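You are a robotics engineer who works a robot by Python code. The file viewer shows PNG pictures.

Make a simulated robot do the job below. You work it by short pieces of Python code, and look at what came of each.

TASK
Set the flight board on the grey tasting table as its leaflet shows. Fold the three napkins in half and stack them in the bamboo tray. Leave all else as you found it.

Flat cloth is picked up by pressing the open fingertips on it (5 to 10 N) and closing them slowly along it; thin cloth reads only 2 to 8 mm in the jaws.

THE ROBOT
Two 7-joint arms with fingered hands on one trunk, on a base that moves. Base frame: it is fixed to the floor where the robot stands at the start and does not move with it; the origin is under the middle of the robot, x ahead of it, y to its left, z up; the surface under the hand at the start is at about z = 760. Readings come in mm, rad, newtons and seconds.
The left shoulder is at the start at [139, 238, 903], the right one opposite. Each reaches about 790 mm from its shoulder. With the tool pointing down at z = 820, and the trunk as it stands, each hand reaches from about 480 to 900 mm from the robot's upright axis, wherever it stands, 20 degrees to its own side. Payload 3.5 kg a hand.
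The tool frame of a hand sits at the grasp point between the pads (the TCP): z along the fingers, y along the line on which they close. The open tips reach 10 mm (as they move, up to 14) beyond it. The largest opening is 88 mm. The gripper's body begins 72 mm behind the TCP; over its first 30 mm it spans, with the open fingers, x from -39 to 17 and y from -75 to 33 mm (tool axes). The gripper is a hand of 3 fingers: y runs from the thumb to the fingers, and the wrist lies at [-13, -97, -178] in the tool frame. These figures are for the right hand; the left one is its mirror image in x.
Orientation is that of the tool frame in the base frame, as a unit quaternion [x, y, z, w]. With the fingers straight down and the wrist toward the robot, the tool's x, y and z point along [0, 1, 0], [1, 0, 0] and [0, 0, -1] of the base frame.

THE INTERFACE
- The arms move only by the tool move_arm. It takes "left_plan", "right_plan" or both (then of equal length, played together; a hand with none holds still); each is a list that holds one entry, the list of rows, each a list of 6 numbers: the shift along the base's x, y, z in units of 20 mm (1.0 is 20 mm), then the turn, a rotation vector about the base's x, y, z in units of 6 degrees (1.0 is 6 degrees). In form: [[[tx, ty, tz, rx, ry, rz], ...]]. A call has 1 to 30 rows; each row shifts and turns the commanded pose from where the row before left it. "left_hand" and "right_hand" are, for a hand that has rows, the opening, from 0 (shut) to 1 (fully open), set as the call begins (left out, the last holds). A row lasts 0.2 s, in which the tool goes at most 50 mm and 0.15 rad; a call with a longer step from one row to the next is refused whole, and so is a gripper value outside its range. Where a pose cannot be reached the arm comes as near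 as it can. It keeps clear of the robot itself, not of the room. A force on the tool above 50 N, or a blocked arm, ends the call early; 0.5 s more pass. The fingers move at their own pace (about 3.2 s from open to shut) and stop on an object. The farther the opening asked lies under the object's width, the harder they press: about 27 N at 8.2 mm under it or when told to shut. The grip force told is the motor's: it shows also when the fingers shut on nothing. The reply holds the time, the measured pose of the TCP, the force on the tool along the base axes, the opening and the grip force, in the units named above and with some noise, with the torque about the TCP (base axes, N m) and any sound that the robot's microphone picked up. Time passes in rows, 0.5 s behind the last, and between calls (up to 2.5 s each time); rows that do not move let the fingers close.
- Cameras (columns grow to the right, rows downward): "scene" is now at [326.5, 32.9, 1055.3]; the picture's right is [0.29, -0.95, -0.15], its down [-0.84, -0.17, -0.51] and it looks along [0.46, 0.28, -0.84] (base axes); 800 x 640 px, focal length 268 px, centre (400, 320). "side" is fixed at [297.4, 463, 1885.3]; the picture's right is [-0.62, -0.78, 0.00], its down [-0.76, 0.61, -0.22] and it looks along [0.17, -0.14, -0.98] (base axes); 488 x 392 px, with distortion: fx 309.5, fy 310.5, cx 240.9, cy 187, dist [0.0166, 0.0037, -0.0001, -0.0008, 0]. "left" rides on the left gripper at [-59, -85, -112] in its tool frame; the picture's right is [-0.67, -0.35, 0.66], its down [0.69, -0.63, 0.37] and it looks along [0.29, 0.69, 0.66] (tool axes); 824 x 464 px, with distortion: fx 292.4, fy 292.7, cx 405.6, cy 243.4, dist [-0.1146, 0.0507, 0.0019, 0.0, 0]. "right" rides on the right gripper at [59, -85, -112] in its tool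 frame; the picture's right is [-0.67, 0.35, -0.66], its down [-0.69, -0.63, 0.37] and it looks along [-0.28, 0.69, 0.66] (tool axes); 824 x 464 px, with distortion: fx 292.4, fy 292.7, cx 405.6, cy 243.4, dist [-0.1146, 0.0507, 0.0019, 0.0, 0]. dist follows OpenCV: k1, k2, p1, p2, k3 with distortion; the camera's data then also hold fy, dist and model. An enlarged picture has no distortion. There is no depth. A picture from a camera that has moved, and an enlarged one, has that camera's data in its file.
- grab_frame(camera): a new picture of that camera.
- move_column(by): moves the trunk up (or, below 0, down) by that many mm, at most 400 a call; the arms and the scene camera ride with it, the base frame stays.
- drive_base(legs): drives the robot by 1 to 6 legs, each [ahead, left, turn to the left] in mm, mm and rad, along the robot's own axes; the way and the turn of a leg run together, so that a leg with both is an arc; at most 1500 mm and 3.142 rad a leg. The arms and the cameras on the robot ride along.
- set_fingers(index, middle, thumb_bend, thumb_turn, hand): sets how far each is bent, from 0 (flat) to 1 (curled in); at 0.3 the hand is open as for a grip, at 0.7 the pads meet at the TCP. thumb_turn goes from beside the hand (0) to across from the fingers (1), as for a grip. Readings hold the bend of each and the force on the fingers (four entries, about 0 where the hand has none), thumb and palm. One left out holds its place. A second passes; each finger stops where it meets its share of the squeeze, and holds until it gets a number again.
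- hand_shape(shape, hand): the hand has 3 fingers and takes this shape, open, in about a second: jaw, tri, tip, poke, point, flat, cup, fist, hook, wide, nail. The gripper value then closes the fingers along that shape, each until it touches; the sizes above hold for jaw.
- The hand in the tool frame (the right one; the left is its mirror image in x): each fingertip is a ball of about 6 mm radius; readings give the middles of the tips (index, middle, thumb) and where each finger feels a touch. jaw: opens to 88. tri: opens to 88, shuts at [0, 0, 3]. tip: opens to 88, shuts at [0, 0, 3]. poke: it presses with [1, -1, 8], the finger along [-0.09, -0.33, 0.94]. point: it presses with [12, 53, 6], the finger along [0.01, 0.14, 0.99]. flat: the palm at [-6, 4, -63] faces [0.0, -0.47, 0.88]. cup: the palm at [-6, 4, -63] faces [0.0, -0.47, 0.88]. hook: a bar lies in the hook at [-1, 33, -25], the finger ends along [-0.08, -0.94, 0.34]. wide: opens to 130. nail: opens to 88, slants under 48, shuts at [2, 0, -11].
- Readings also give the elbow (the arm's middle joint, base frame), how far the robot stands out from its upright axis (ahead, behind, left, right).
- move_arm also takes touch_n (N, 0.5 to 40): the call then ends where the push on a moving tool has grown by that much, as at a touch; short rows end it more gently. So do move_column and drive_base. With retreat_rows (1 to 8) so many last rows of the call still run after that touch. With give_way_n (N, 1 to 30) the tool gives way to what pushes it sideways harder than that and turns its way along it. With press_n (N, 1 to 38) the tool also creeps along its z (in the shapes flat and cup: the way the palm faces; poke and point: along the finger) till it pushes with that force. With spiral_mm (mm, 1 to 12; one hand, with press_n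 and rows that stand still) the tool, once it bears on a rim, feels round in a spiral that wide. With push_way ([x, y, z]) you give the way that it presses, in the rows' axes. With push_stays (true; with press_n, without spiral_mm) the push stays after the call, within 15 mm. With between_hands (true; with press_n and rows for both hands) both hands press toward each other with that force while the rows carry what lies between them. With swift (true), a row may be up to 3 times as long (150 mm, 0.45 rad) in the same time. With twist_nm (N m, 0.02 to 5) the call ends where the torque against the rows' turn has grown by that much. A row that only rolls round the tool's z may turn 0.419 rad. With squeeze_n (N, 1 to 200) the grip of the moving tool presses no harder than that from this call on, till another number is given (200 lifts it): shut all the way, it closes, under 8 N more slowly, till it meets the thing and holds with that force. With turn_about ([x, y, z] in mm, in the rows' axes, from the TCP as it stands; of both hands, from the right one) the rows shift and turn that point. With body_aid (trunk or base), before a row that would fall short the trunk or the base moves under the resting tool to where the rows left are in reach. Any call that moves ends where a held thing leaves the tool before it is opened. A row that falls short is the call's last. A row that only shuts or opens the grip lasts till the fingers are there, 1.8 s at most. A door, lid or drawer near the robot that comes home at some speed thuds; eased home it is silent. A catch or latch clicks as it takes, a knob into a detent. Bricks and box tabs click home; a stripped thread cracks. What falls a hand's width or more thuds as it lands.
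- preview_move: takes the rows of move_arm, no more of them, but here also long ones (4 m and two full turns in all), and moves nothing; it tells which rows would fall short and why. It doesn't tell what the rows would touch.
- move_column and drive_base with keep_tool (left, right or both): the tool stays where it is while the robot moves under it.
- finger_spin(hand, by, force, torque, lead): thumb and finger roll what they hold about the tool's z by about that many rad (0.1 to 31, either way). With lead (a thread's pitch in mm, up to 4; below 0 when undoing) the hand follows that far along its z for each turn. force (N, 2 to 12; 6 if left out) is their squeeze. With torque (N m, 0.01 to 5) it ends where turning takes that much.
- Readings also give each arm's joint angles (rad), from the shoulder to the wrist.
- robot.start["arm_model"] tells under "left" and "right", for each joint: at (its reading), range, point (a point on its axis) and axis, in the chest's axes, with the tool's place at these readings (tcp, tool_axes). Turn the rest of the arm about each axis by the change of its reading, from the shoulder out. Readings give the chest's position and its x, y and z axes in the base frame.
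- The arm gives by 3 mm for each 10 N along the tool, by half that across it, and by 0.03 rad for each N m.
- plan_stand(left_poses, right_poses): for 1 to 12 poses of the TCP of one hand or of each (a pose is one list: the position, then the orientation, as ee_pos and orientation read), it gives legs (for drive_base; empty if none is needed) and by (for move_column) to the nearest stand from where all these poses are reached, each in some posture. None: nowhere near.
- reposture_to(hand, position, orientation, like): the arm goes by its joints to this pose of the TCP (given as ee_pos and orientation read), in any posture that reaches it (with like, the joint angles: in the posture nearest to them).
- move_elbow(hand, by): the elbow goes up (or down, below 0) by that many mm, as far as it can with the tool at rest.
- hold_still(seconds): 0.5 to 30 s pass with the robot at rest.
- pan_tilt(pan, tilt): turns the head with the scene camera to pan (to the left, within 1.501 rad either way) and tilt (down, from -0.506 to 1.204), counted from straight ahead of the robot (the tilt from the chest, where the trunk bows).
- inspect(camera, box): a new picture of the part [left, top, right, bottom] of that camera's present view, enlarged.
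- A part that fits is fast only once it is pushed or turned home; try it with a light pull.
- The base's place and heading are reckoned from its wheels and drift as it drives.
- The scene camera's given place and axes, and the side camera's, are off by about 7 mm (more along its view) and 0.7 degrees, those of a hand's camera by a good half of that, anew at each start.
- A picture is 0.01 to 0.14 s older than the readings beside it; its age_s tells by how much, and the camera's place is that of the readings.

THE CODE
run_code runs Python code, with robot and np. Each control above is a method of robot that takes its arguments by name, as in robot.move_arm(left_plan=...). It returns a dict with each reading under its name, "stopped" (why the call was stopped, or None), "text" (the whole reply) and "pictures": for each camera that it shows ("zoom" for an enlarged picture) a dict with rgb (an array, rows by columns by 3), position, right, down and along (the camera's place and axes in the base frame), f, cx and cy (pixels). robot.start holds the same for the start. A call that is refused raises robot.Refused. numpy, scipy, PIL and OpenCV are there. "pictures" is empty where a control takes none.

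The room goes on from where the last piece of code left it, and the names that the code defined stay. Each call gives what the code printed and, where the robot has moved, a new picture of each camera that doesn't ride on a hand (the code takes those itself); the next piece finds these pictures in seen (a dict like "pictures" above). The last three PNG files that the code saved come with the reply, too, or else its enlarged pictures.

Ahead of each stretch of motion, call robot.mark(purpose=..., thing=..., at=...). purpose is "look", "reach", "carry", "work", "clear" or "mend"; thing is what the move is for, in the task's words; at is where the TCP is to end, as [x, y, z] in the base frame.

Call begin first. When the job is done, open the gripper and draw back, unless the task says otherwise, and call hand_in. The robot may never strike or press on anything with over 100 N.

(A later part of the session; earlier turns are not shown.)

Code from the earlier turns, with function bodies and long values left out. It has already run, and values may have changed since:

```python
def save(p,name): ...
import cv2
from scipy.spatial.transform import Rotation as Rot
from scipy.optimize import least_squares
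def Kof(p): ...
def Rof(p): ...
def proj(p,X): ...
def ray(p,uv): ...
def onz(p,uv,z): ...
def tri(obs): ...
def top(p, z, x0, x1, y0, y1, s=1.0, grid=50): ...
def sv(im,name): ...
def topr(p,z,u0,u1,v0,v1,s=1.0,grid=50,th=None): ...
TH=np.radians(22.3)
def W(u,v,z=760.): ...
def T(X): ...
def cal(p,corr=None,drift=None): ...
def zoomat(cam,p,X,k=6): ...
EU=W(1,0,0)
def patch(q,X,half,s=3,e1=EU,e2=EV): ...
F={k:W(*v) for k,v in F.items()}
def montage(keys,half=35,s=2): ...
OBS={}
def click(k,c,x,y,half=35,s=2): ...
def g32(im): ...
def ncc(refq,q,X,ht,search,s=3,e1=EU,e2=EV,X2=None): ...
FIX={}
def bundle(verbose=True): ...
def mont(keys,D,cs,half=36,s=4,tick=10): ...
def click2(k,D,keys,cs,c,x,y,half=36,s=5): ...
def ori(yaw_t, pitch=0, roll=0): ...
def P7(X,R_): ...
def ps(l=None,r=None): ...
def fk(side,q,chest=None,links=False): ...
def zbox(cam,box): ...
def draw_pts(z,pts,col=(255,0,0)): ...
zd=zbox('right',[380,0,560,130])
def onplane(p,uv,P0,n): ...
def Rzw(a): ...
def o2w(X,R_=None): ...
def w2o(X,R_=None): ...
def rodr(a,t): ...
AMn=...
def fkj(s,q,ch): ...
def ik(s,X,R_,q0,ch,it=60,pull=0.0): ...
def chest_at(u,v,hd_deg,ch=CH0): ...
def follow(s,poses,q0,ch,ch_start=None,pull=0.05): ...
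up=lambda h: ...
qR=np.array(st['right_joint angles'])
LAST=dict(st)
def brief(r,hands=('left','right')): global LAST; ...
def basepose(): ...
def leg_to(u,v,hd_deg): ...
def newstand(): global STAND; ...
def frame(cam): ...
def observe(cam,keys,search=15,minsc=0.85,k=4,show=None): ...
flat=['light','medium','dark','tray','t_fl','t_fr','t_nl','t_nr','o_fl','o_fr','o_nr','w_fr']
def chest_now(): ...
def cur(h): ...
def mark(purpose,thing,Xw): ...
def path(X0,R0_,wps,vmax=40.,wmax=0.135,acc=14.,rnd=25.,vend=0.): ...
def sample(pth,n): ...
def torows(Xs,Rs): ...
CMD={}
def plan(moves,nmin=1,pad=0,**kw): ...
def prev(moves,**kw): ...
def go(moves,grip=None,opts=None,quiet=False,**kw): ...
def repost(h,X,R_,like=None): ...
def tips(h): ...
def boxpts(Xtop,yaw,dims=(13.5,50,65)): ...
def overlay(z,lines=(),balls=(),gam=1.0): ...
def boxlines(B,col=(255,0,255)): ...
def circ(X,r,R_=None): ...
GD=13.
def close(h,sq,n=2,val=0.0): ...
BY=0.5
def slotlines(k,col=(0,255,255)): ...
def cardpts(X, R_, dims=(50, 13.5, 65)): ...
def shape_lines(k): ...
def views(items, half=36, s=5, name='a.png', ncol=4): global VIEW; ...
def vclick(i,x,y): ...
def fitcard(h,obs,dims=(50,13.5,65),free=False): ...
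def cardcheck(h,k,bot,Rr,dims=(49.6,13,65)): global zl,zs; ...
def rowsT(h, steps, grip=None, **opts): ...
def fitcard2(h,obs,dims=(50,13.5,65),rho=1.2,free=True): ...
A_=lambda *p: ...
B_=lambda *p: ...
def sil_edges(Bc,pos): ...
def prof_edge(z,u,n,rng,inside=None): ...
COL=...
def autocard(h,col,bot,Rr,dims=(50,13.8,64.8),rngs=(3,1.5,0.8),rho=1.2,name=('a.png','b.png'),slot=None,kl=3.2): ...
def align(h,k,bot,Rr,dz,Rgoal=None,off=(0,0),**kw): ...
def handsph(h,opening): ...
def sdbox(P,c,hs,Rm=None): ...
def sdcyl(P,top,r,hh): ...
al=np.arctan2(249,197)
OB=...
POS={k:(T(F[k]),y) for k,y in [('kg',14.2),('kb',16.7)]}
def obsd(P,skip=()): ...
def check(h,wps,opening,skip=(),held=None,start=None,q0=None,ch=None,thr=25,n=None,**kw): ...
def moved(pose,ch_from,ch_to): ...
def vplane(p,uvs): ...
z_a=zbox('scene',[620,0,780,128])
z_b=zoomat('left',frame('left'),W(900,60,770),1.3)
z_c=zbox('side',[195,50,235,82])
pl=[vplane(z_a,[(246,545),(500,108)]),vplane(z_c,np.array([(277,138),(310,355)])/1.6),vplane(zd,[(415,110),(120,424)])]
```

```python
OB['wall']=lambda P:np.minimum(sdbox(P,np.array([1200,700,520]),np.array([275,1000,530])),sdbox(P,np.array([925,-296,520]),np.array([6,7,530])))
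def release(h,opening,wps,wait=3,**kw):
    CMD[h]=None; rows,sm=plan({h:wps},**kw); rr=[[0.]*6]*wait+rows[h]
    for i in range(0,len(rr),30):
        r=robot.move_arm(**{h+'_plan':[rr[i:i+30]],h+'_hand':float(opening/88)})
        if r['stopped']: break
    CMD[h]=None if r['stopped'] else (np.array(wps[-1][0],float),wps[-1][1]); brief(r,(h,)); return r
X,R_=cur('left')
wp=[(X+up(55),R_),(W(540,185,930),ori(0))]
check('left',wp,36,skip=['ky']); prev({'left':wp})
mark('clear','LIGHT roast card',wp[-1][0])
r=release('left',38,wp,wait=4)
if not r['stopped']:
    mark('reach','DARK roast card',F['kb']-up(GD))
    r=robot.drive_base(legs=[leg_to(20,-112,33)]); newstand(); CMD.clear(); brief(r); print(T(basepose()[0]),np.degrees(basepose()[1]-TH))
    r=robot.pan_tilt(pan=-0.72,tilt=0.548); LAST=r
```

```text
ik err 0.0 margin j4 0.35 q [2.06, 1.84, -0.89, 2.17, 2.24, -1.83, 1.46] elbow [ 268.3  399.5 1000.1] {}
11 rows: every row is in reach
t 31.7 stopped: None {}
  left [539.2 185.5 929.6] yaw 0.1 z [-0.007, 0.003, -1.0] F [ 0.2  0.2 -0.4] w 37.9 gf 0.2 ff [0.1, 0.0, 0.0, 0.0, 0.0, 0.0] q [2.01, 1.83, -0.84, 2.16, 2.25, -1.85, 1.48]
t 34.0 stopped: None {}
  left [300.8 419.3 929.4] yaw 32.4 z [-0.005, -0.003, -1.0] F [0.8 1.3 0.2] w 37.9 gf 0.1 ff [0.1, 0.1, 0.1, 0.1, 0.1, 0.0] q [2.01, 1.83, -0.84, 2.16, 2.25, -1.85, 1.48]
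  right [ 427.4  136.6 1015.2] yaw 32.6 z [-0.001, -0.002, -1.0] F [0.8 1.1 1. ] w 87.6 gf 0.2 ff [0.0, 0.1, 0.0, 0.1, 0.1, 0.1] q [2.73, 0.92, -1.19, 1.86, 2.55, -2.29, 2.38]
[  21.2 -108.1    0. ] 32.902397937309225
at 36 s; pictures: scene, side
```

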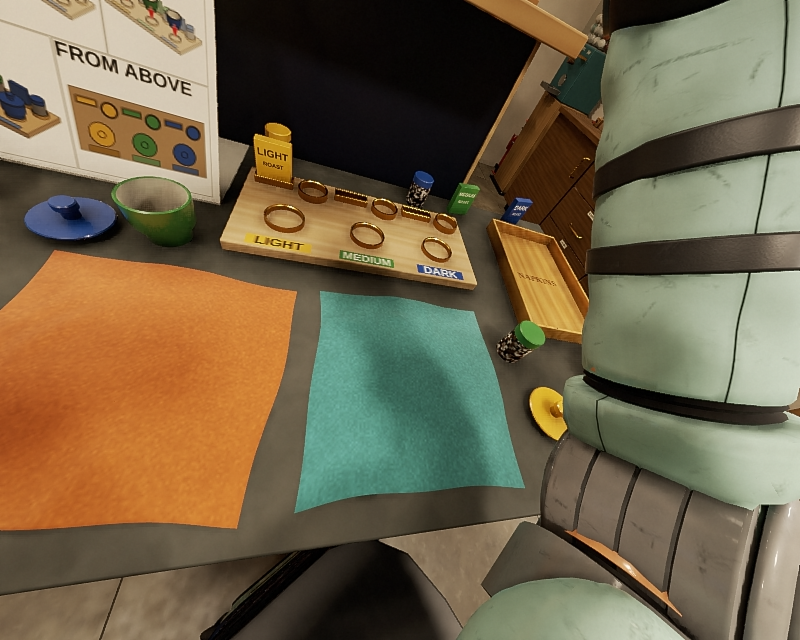

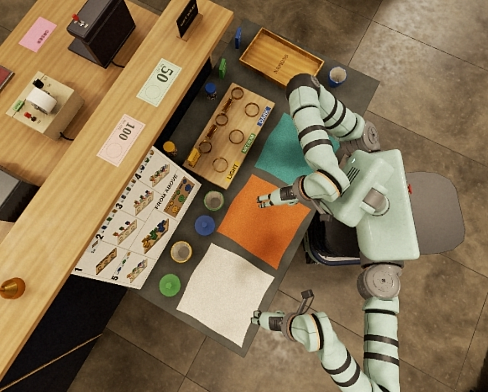

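```python
S5=observe('scene',flat,k=4); R5=observe('right',flat,k=3); L5=observe('left',flat,k=3)
bundle()
for k in ['sy','sg','sb','kb','kg']: print(k,T(F[k]))
wp=[(W(640,-150,960),ori(20)),(W(790,-400,885),ori(16.7)),(F['kb']+up(25),ori(16.7))]
check('right',wp,lambda t:88-52*t); prev({'right':wp},rnd=60);
```

```text
scene light 0.98 [-1.0, 2.5]; medium 0.97 [-0.6, 2.8]; dark 0.99 [-0.2, 3.1]; tray 0.99 [0.6, 3.9]; t_fl 0.99 [-0.6, 2.5]; t_fr 0.99 [0.2, 3.0]; t_nl 0.94 [0.1, 1.7]; t_nr 0.97 [0.8, 2.2]; o_fl 0.99 [-1.5, 1.9]; o_fr 1.00 [-0.7, 2.4]; o_nr 0.98 [-0.1, 1.8]
right light 0.28 [-0.9, 14.7] X; medium 0.94 [0.1, 1.7]; t_fl 0.89 [-0.1, 1.5]; o_fl 0.98 [-0.8, 2.3]; o_fr 0.52 [-6.9, -13.4] X; w_fr 0.99 [-1.3, 1.5]
left o_fl 0.99 [-1.4, 2.6]; w_fr 1.00 [-1.4, 1.6]
side [0.16, 0.12, -0.17] [ 5.6 -1.1  1.9]
scene [0.34, 0.44, -0.01] [-0.4  4.6  1.4]
left [0.02, -0.16, -0.14] [ 0.7 -2.1  5.3]
right [-0.14, -0.17, 0.18] [ 0.2  1.8 -0.6]
stand 1 [0.8 0.5] -0.21
stand 2 [1.3 0.1] -0.27
stand 3 [1.5 0. ] -0.44
rms 0.22 []
sy [766.9  92.8 790.7]
sg [768.  -32.  790.7]
sb [ 769.  -156.7  790.7]
kb [ 872.2 -426.1  824.7]
kg [ 858.9 -276.4  824.7]
 ik err 0.0 margin j1 0.2 q [2.09, 1.91, -1.63, 0.8, 2.41, -1.32, -0.05] elbow [ 500.3 -417.2  982.3] {'kb': (19.2, 0, 0.95)}
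22 rows: every row is in reach
at 36 s; pictures: scene, side, 329_zoom.png, 331_zoom.png, 332_zoom.png
```

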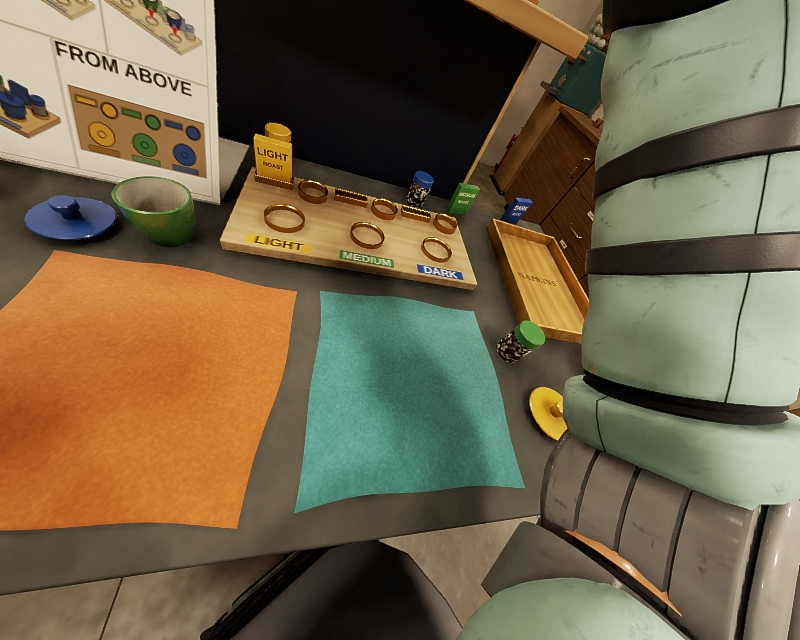

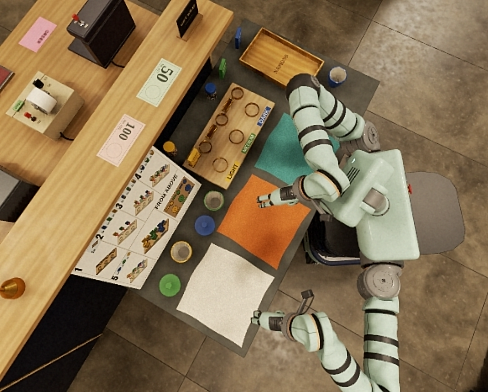

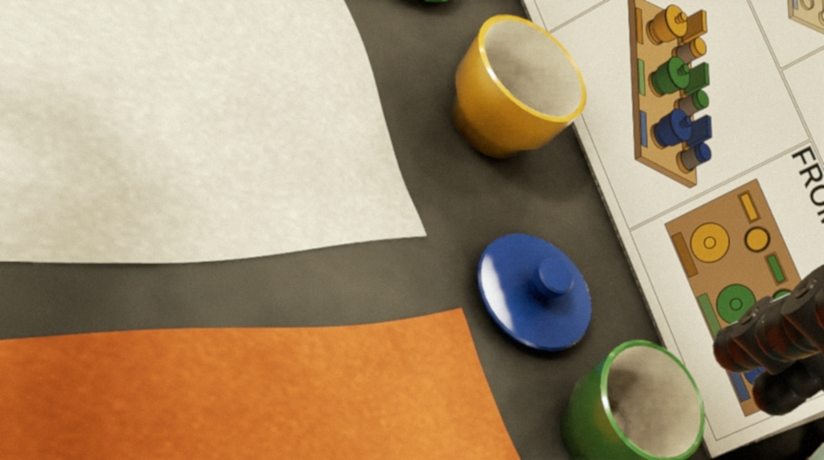

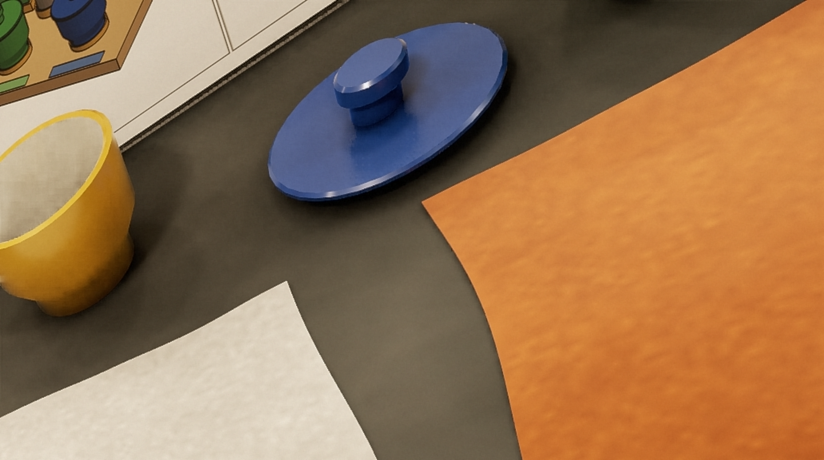

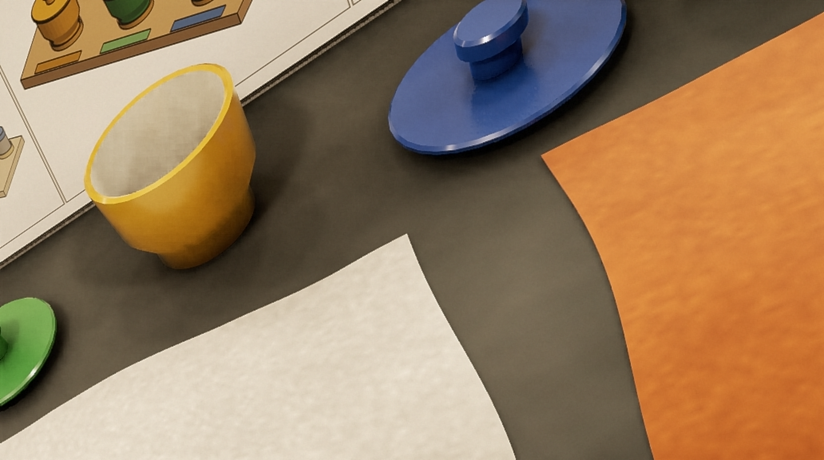

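```python
FIX['light']=(np.r_[F['light'][:2],781.4],np.array([100,100,0.1]))
bundle(False); print(T(F['sy']),T(F['kb']))
wp=[(W(640,-150,960),ori(20)),(W(790,-400,885),ori(16.7)),(F['kb']+up(22),ori(16.7))]
mark('reach','DARK roast card',F['kb']-up(GD))
r=go({'right':wp},grip={'right':34/88},rnd=60)
R6=frame('right'); S6=frame('scene')
def shape_lines(k,old=shape_lines):
    if k[0]=='k': return [(boxpts(F[k],POS[k][1],(13.8,50,0))[[0,1,2,3,0]],(0,255,255))]
    return old(k)
Bk=boxpts(F['kb'],16.7,(13.8,50,65))
sv(overlay(zoomat('right',R6,F['kb']-up(10),2),boxlines(Bk),[(p,6) for p in tips('right')],0.75),'a.png')
sv(overlay(zoomat('scene',S6,F['kb']+up(10),6),boxlines(Bk),[(p,6) for p in tips('right')],0.75),'b.png')
save(R6,'c.png')
```

```text
[766.8  92.9 791.6] [ 872.1 -425.8  825.5]
t 41.2 stopped: None {}
  right [ 871.5 -427.5  849.3] yaw 16.7 z [0.004, 0.004, -1.0] F [1.8 0.8 0. ] w 33.2 gf 0.1 ff [0.1, 0.1, 0.0, 0.0, 0.0, 0.0] q [2.18, 1.92, -1.73, 0.81, 2.41, -1.3, -0.05]
  >> ["right joints allow a turn about the tool's z of: [1.745, -0.175]"]
at 41 s; pictures: scene, side, a.png, b.png, c.png
```

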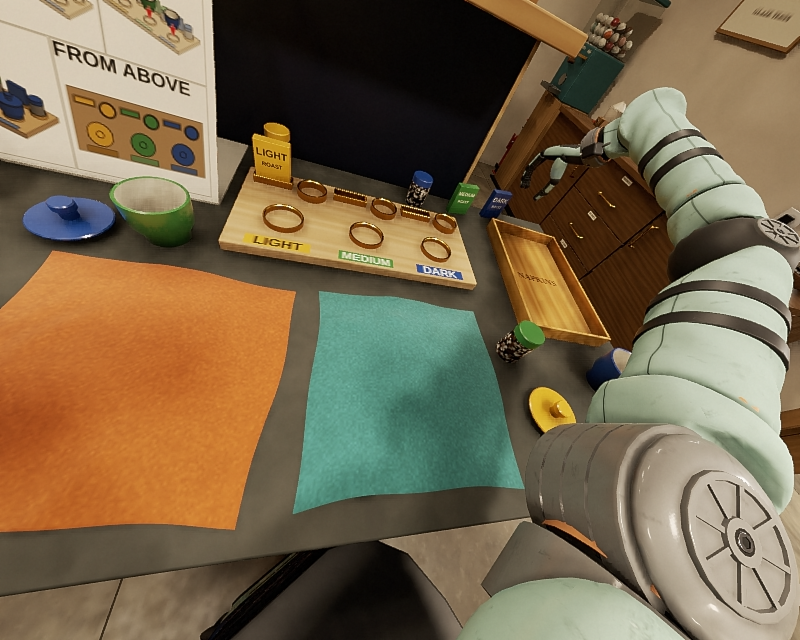

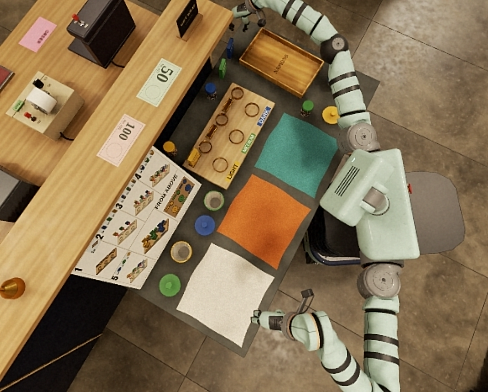

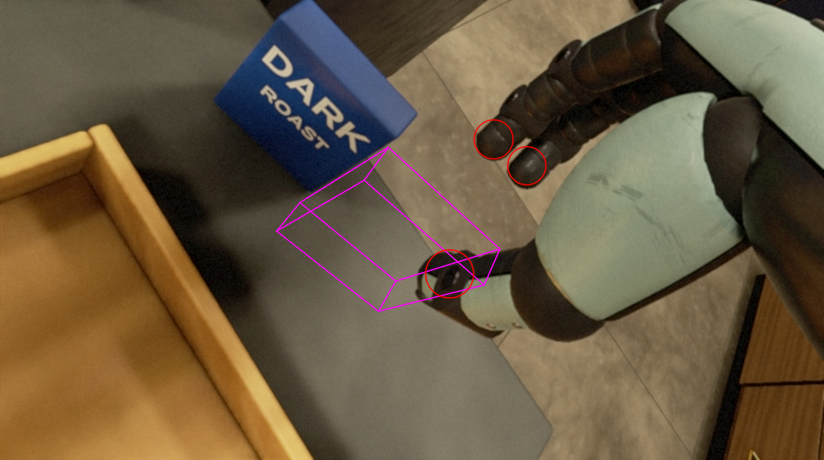

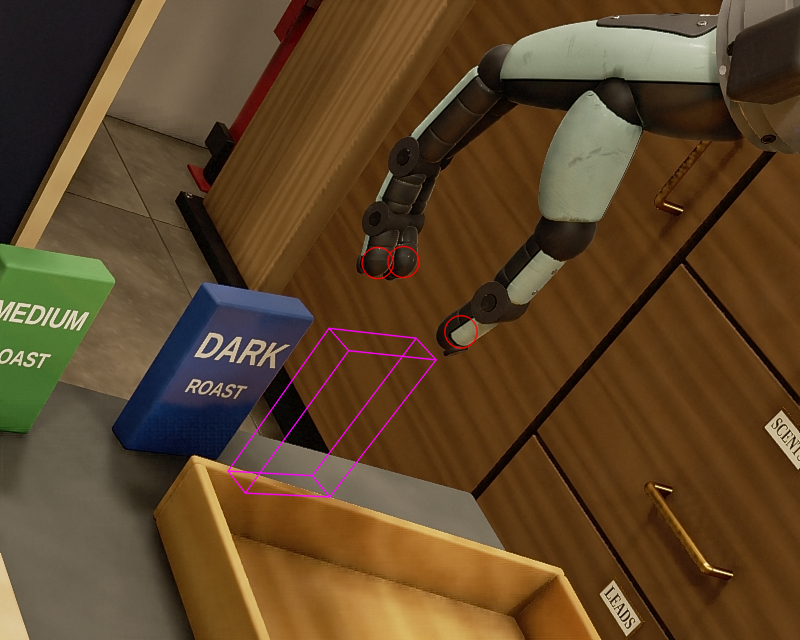

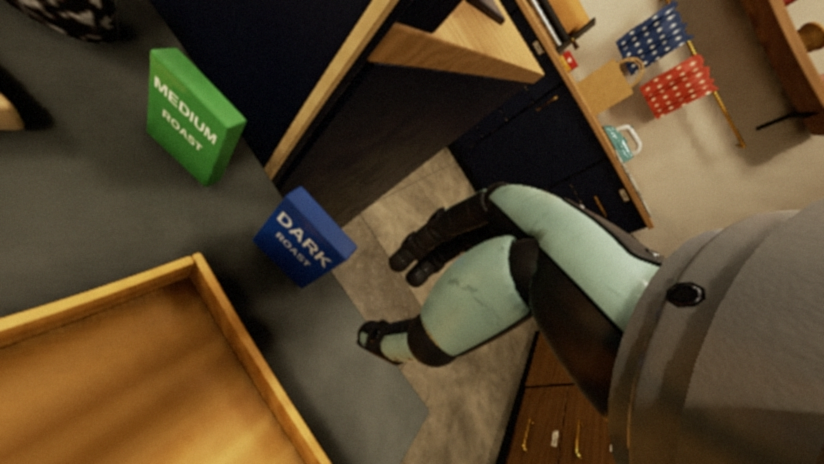

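```python
zr_=zoomat('right',R6,F['kb']-up(10),2); zs_=zoomat('scene',S6,F['kb']+up(10),6)
P={}
for n,a,b in [('fr',(416,113),(298,298)),('nr',(401,135),(313,317)),('nl',(278,20),(219,303)),('bnl',(215,100),(128,451))]:
    P[n],e=tri([(cal(zr_),a),(cal(zs_),b)]); print(n,T(P[n]),e)
c=(P['fr']+P['nl'])/2; d=T(P['nr']-P['nl']); yw=np.degrees(np.arctan2(d[0],-d[1])); print(T(c),yw)
for k in list(OBS):
    if k[0]=='kb': pass
def fitstanding(h,col,c,yw,name=('a.png','b.png')):
    X,R_=cur(h); Rc=ori(yw); b=R_.inv().apply(c-up(64.8)-X)
    return autocard(h,col,b,R_.inv()*Rc,name=name,look=c-up(25))
import inspect as _i
def autocard(h,col,bot,Rr,dims=(50,13.8,64.8),rngs=(3,1.5,0.8),rho=1.2,name=('a.png','b.png'),slot=None,kl=3.2,look=None):
    X,R_=cur(h); dims=np.array(dims,float)
    if look is not None: kl=2
    lk=X-up(22)-4*EU if look is None else look
    pics=[z for z in [zoomat(h,frame(h),lk,kl),zoomat('scene',frame('scene'),lk,6)] if z is not None]
    x=np.r_[bot,Rr.as_rotvec()*100]
    def boxes(x):
        Rc=R_*Rot.from_rotvec(x[3:6]/100); Xb=X+R_.apply(x[:3])
        return cardpts(Xb-Rc.apply([0,0,dims[2]-rho]),Rc,dims-2*rho),cardpts(Xb-Rc.apply([0,0,dims[2]]),Rc,dims)
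    for rg in rngs:
        Bi,Bo=boxes(x); data=[]
        for z in pics:
            q=cal(z)
            for (i,j) in sil_edges(Bi,q['position']):
                L=np.linalg.norm(Bi[j]-Bi[i])
                for t in np.linspace(1/L,1-1/L,max(int(L/2),4)):
                    P=Bi[i]+(Bi[j]-Bi[i])*t; n=np.cross(P-q['position'],Bi[j]-Bi[i]); n/=np.linalg.norm(n)
                    if n@(P-Bi.mean(0))<0: n=-n
                    u=proj(q,P+rho*n); a=proj(q,Bi[j])-proj(q,Bi[i]); nn=np.array([a[1],-a[0]]); nn/=np.linalg.norm(nn)
                    dn=(proj(q,P+(rho+1)*n)-u)@nn
                    e=prof_edge(z,u,nn*np.sign(dn),rg*abs(dn),COL[col])
                    if e is not None: data.append((z,q['position'],ray(q,e)[0],i,j,e))
        Pp=np.array([d[1] for d in data]);Rr_=np.array([d[2] for d in data]);I=np.array([d[3] for d in data]);J=np.array([d[4] for d in data]); sg=np.array([0.15 if d[0]['cam']==h else 0.25 for d in data])
        def res(x):
            Bi,_=boxes(x); n=np.cross(Rr_,Bi[J]-Bi[I]); n/=np.linalg.norm(n,axis=1,keepdims=True); n*=np.sign(((Bi[I]-Bi.mean(0))*n).sum(1))[:,None]
            return (((Pp-Bi[I])*n).sum(1)-rho)/sg
        s=least_squares(res,x,loss='cauchy',f_scale=1.5); x=s.x
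    Rr=Rot.from_rotvec(x[3:]/100); bot=x[:3]; M=(Rzw(-TH)*R_*Rr).as_matrix(); _,Bo=boxes(x)
    print('bottom(tool)',bot,'rot',np.degrees(x[3:]/100),'inl',(abs(s.fun)<2).sum(),'/',len(data),' yaw %.1f'%np.degrees(np.arctan2(M[1,1],M[0,1])),'down',np.round(M[:,2],3).tolist(), 'bottom-slot' if slot else 'bottom',np.round(T(X+R_.apply(bot)-F[slot]),2).tolist() if slot else T(X+R_.apply(bot)))
    for z,nm in zip(pics,name):
        im=overlay(z,(slotlines(slot) if slot else []),(),0.75)
        for d,f in zip(data,s.fun):
            if d[0] is z: cv2.circle(im,(int(d[5][0]*16),int(d[5][1]*16)),24,(255,0,255) if abs(f)<2 else (255,0,0),-1,cv2.LINE_AA,4)
        if z['cam']=='scene':
            u=proj(cal(z),lk-up(8)).astype(int); x0=np.clip(u[0]-225,0,350); y0=np.clip(u[1]-225,0,190); im=cv2.resize(im[y0:y0+450,x0:x0+450],None,fx=1.6,fy=1.6,interpolation=cv2.INTER_CUBIC)
        sv(im,nm)
    return bot,Rr
bB,RB=fitstanding('right','b',c,yw)
bG,RG=fitstanding('right','g',F['kg'],14.2,name=('c.png',))
```

```text
fr [ 891.2 -395.1  823.5] [[1.3, -3.3], [1.0, 3.0]]
nr [ 881.  -398.6  823. ] [[0.9, -2.5], [0.8, 2.1]]
nl [ 867.4 -350.6  823.1] [[1.9, -4.2], [1.0, 3.7]]
bnl [ 867.8 -351.3  759.6] [[0.2, -0.4], [0.2, 0.3]]
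[ 879.3 -372.9  823.3] 15.796426461966929
bottom(tool) [49.7 26.2 89.4] rot [-4.3  0.2  4.1] inl 105 / 141  yaw 12.6 down [0.076, 0.026, -0.997] bottom [ 882.8 -372.   760.2]
bottom(tool) [146.8  32.9  90.2] rot [-0.5  0.2  0.7] inl 163 / 235  yaw 16.0 down [0.012, 0.01, -1.0] bottom [ 861.3 -277.1  759.7]
at 41 s; pictures: a.png, b.png, c.png
```

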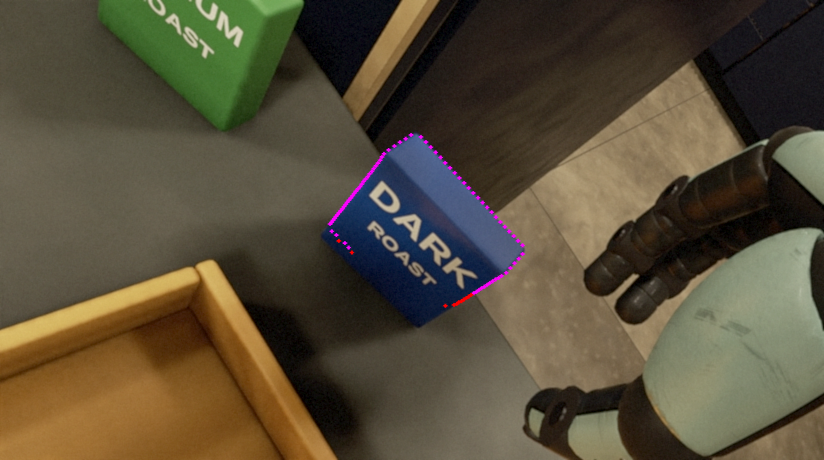

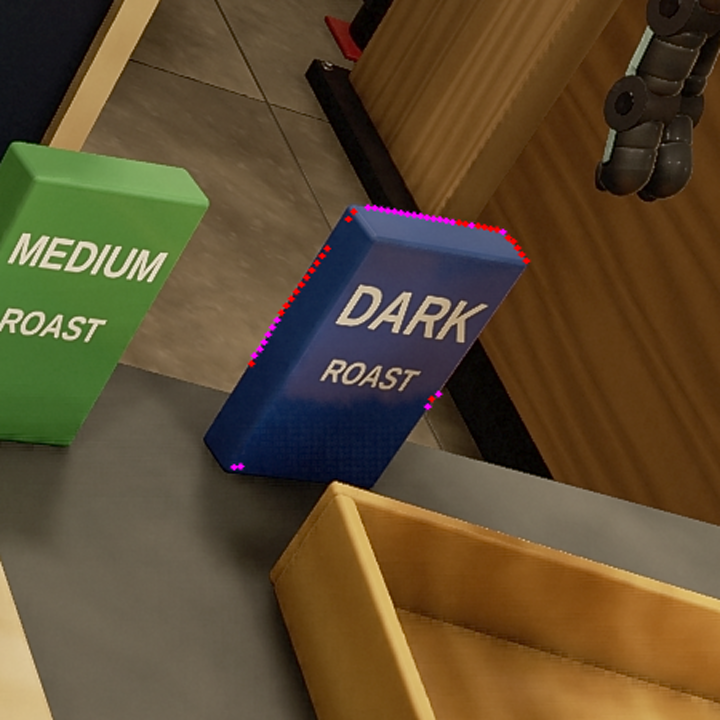

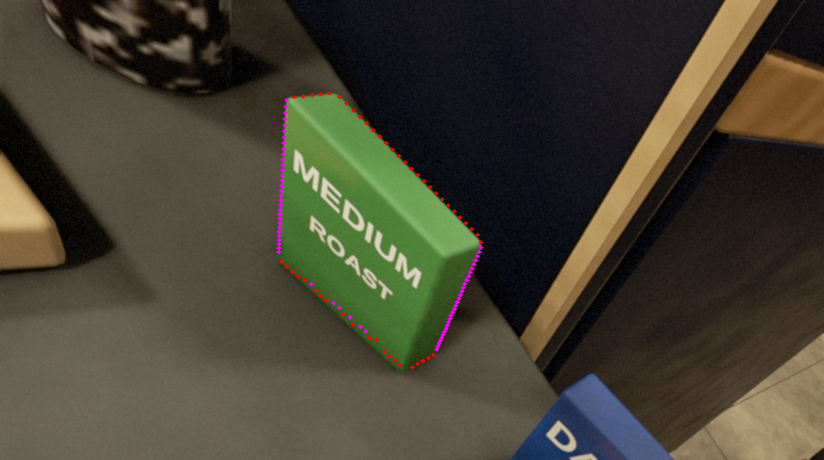

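```python
COL['b']=lambda c:(c[:,2]>1.35*c[:,0])&(c[:,2]>1.15*c[:,1])&(c[:,2]>0.07)
F['kb2']=W(879.6,-372.9,825.5); POS['kb']=(T(F['kb2']),16)
Rg=ori(16); Xg=F['kb2']+Rg.apply([0,1.5,0])-up(GD)
wp=[(Xg+up(36),Rg),(Xg,Rg)]
check('right',wp,34,rnd=10); prev({'right':wp},vmax=18,acc=8,rnd=10)
mark('reach','DARK roast card',Xg)
r=go({'right':wp},vmax=18,acc=8,rnd=10)
Bk=boxpts(F['kb2'],16,(13.8,50,65))
sv(overlay(zoomat('right',frame('right'),F['kb2']-up(20),2),boxlines(Bk),[(p,6) for p in tips('right')],0.75),'a.png')
```

```text
ik err 0.0 margin j5 0.47 q [1.97, 1.91, -1.6, 1.03, 2.29, -1.12, 0.11] elbow [ 500.4 -421.1  978.3] {'kb': (7.5, 10, 0.73)}
7 rows: every row is in reach
t 42.9 stopped: None {}
  right [ 881.1 -374.   813.8] yaw 16.2 z [0.003, 0.003, -1.0] F [-0.2  1.6  1.7] w 33.2 gf 0.0 ff [0.0, 0.0, 0.0, 0.0, 0.0, 0.0] q [2.1, 1.91, -1.74, 1.02, 2.3, -1.12, 0.09]
  >> ["right joints allow a turn about the tool's z of: [1.92, -0.349]"]
at 43 s; pictures: scene, side, a.png
```

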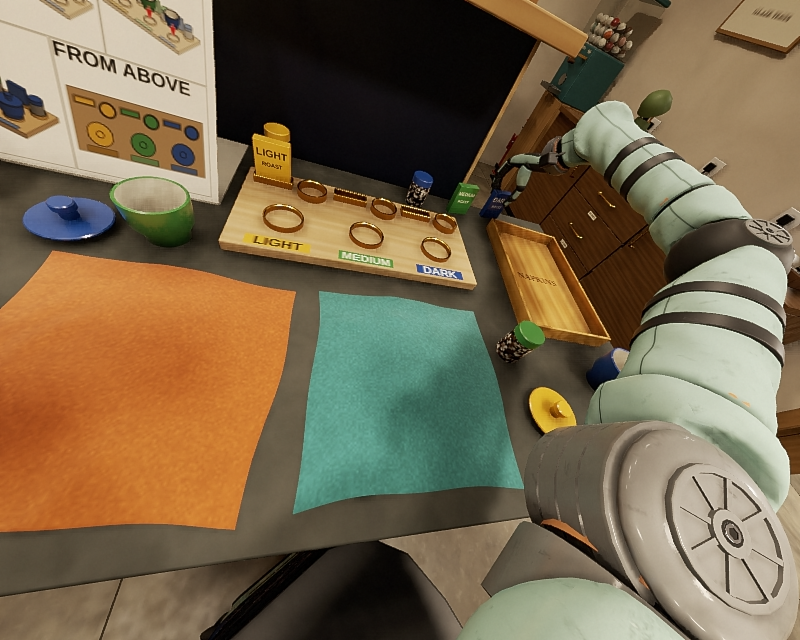

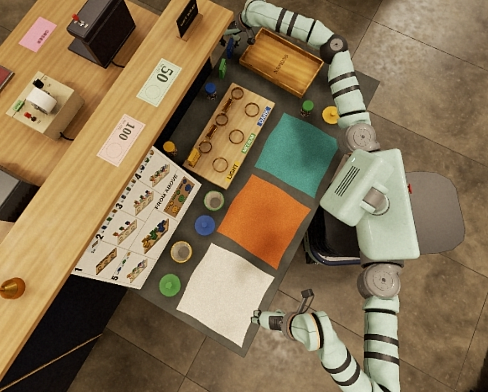

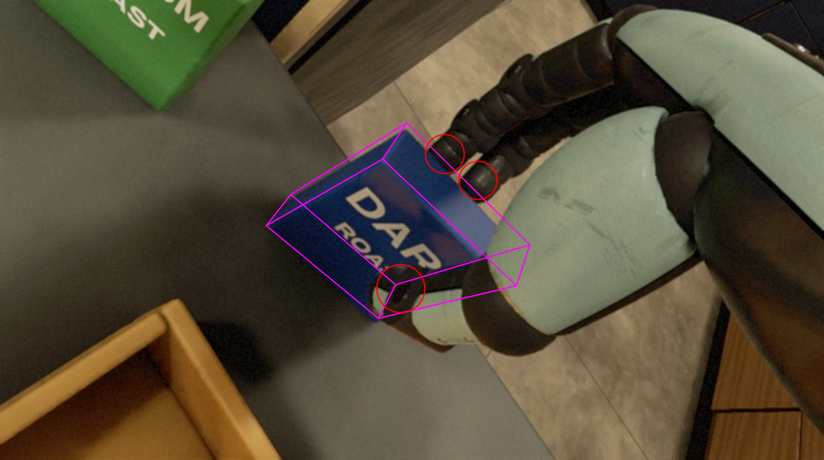

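```python
r=close('right',14); print(r['right_fingertips'])
def heldcard(): 
    P=np.array([[x,-2,z] for x in(-18,0,18) for z in(-5,20,45)],float); return P,np.full(len(P),7.5)
X,R_=CMD['right']
wp=[(X+up(44)-8*EU,Rg),(W(785,-335,865),ori(10)),(W(772,-230,862),ori(3)),(F['sb']+up(52+10)+3*EU,ori(BY))]
check('right',wp,14,skip=['kb'],held=heldcard()); prev({'right':wp})
```

```text
t 44.9 stopped: None {}
  right [ 880.6 -374.1  814. ] yaw 16.2 z [0.003, 0.003, -1.0] F [0.1 1.9 1.8] w 6.9 gf 13.8 ff [9.3, 5.1, 0.1, 0.0, 14.2, 0.0] q [2.1, 1.91, -1.74, 1.02, 2.3, -1.12, 0.09]
[[5.9, 6.6, 3.5], [-9.1, 8.2, 3.1], [0.2, -14.6, 2.2]]
 ik err 0.0 margin j2 0.37 q [1.96, 1.85, -1.21, 1.86, 1.82, -1.67, 1.58] elbow [ 511.9 -406.2  986. ] {'held>table': (-1.0, 2, 0.0), 'held>board': (19.1, 2, 1.0), 'held>tray': (18.6, 5, 0.35), 'held>holders': (9.5, 2, 1.0)}
11 rows: every row is in reach
at 45 s; pictures: scene, side
```

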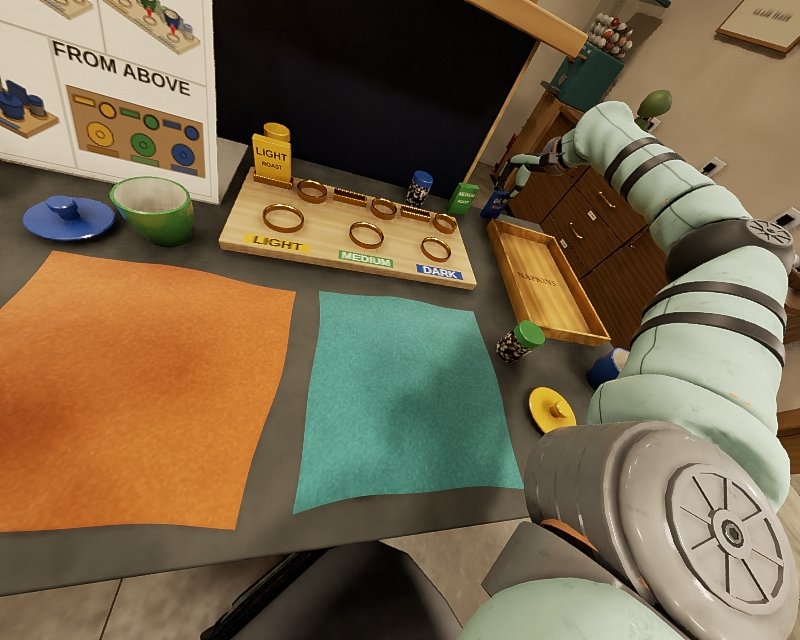

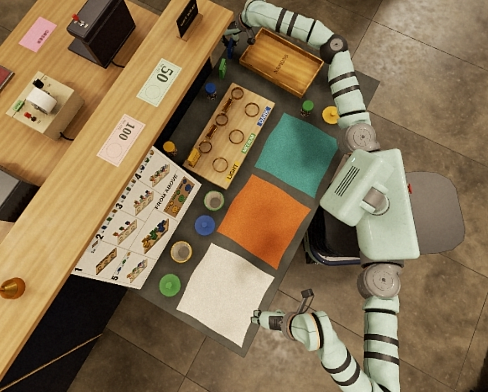

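```python
mark('carry','DARK roast card',F['sb']+up(42))
wp[-1]=(F['sb']+up(52+10)+3*EU,ori(BY-3))
r=go({'right':wp},vmax=34,acc=10)
R7=frame('right'); S7=frame('scene')
views([(k,'right',R7,3) for k in['sb','rg','sg','cb']]+[(k,'scene',S7,6) for k in['sb','rg','sg','cb']],name='c.png')
bot,Rr=autocard('right','b',np.array([0,-3,52.]),Rot.from_rotvec(np.radians([-1,0,-3])),rngs=(4,2,1,0.8),slot='sb')
```

```text
t 48.7 stopped: None {}
  right [ 772.  -158.5  854.8] yaw -2.4 z [0.001, 0.003, -1.0] F [ 1.8 -0.6  1. ] w 6.2 gf 13.6 ff [9.6, 3.3, 0.0, 0.1, 13.0, 0.0] q [2.15, 1.85, -1.42, 1.85, 1.82, -1.68, 1.63]
  >> ["right joints allow a turn about the tool's z of: [1.047, -1.571]"]
not seen cb right
bottom(tool) [ 0.1 -4.5 53.1] rot [-0.9 -2.3  5.6] inl 137 / 156  yaw -7.9 down [0.012, -0.039, -0.999] bottom-slot [-1.42, -1.52, 10.11]
at 49 s; pictures: scene, side, c.png, a.png, b.png
```

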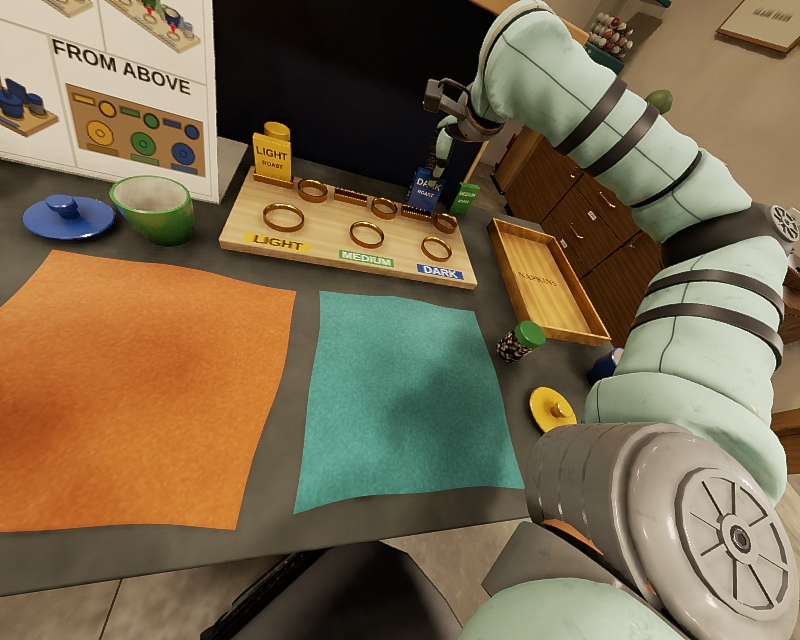

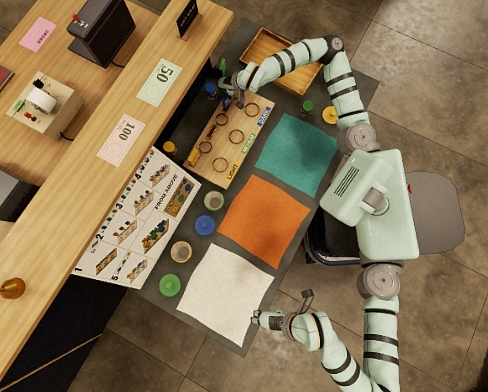

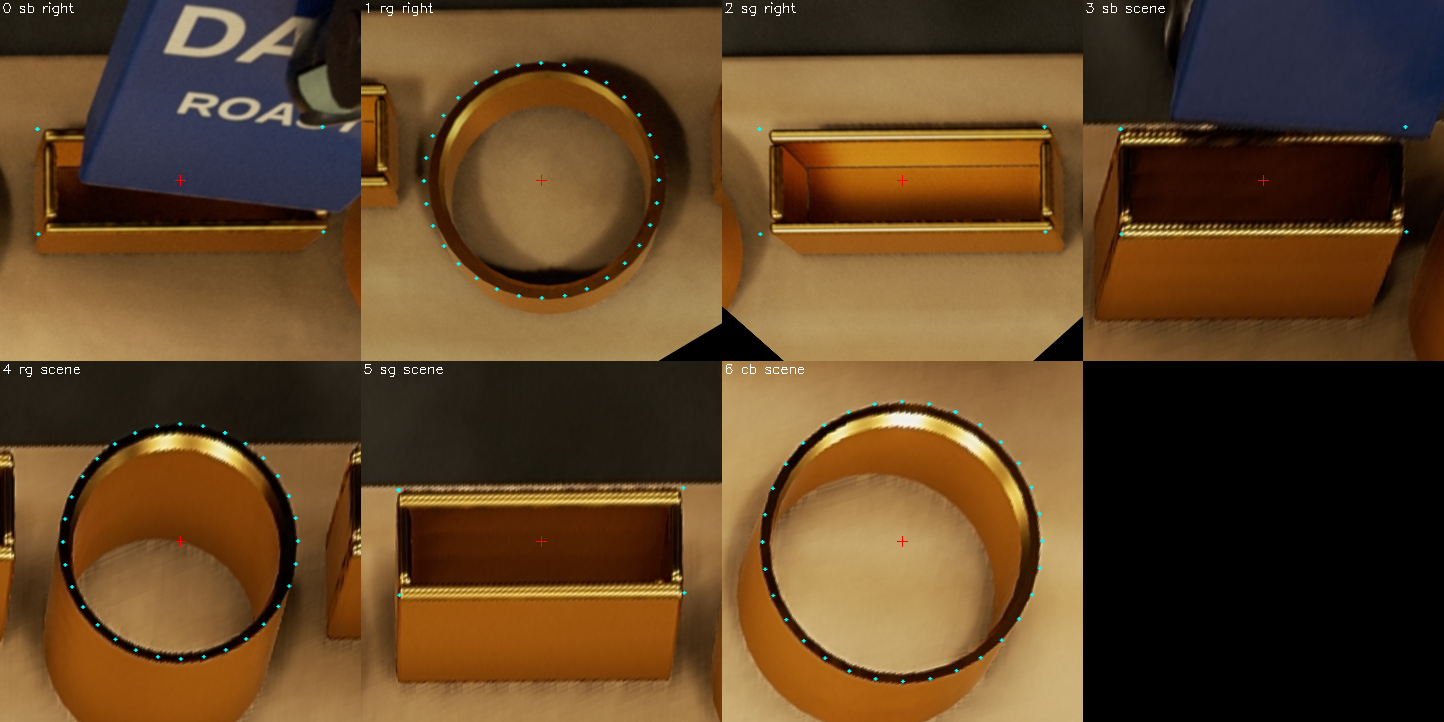

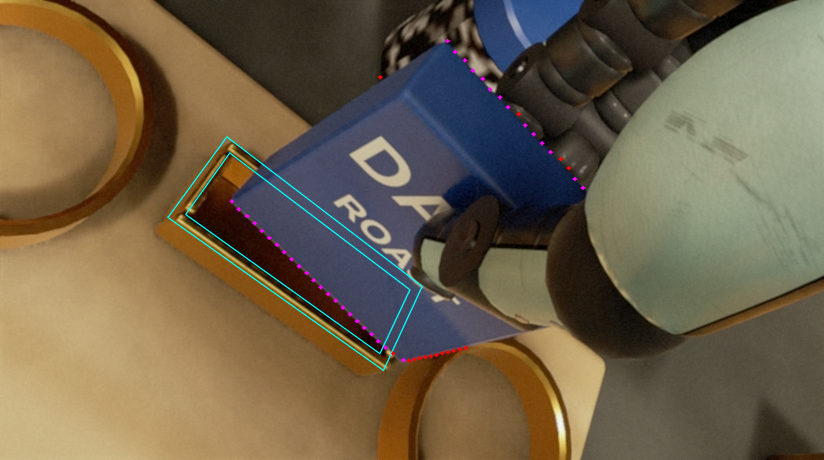

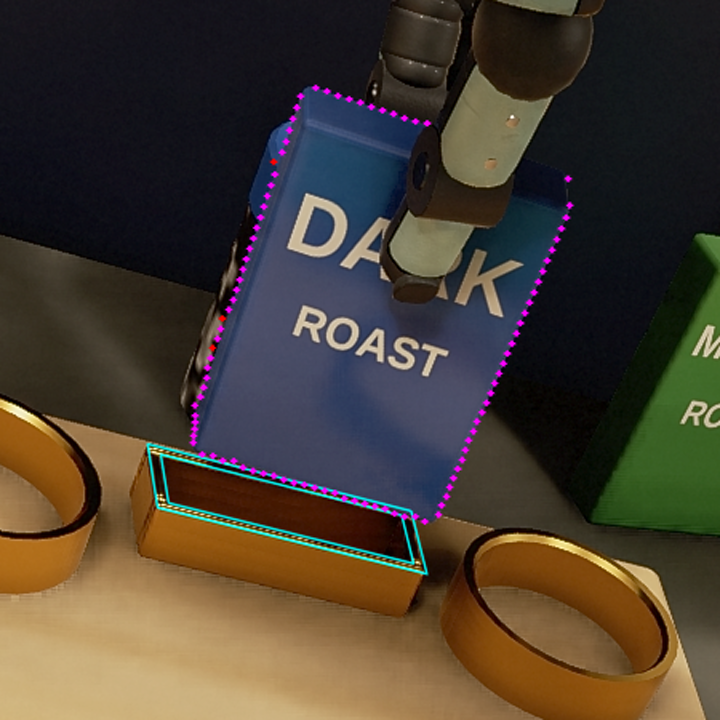

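```python
for i,xy in enumerate([(187,182),(547,181),(911,181),(1261,183),(178,543),(540,544),(901,543)]): vclick(i,*xy)
bundle(); print(T(F['sb']),T(F['sg']),LAST['right_fingertips'])
COL['b']=lambda c:(c[:,2]>1.15*c[:,0])&(c[:,2]>1.05*c[:,1])&(c[:,2]>0.07)
bot,Rr=autocard('right','b',bot,Rr,rngs=(3,2,1,0.8),slot='sb')
```

```text
side [0.15, 0.1, -0.19] [ 5.3 -1.2  1.9]
scene [0.36, 0.4, -0.02] [-0.7  4.1  1. ]
left [0.01, -0.18, -0.15] [ 0.4 -2.4  5. ]
right [-0.04, -0.27, 0.22] [-0.2  0.7 -1.2]
stand 1 [0.9 0.5] -0.21
stand 2 [1.4 0.1] -0.27
stand 3 [ 1.7 -0.2] -0.43
rms 0.24 []
[ 768.9 -156.9  791.2] [768.1 -32.3 791.2] [[2.6, 6.9, 3.8], [-9.9, 7.1, 3.1], [0.0, -13.8, 2.3]]
bottom(tool) [-0.5 -4.7 53.3] rot [-0.6 -2.3  5.1] inl 175 / 194  yaw -7.5 down [0.008, -0.038, -0.999] bottom-slot [-1.53, -1.58, 10.27]
at 49 s; pictures: a.png, b.png
```

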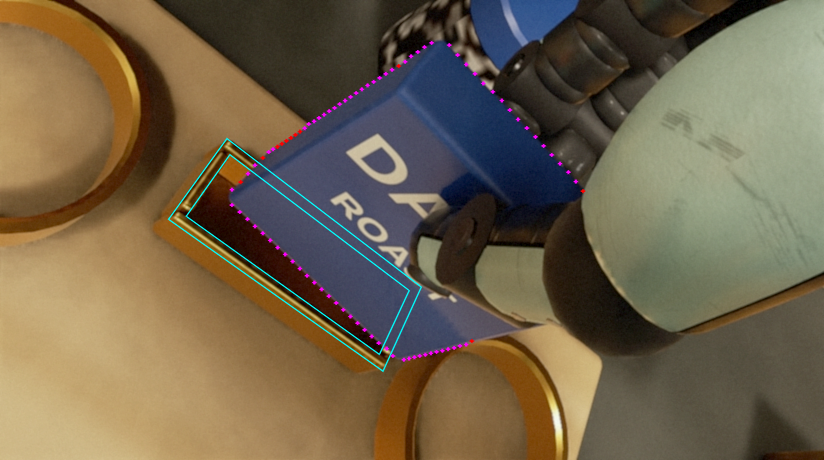

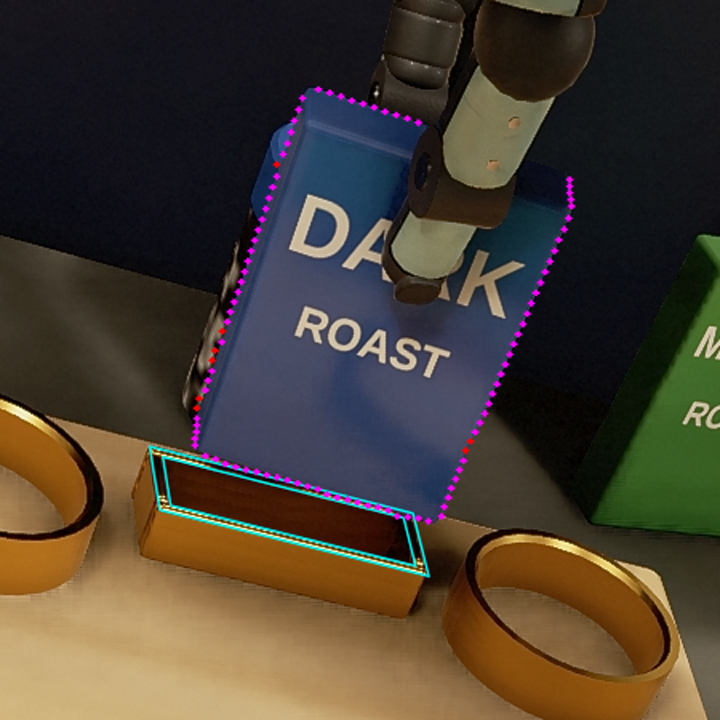

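```python
r=align('right','sb',bot,Rr,2.2,nmin=4,pad=1)
bot,Rr=autocard('right','b',bot,Rr,slot='sb'); print(LAST['right_fingertips'])
```

```text
t 50.0 stopped: None {}
  right [ 774.5 -158.3  847.3] yaw 5.8 z [-0.01, 0.037, -0.999] F [0.4 0.3 0.1] w 5.7 gf 14.0 ff [9.7, 4.0, 0.1, 0.0, 13.7, 0.0] q [2.12, 1.9, -1.41, 1.84, 1.82, -1.49, 1.4]
  >> ["right joints allow a turn about the tool's z of: [1.222, -1.396]"]
bottom(tool) [-0.3 -4.9 53.8] rot [ 0.2 -1.4  2.3] inl 175 / 197  yaw 3.5 down [-0.011, 0.012, -1.0] bottom-slot [0.19, -0.12, 2.35]
[[2.6, 6.9, 3.8], [-9.9, 7.1, 3.1], [-1.1, -13.7, 3.4]]
at 50 s; pictures: scene, side, a.png, b.png
```

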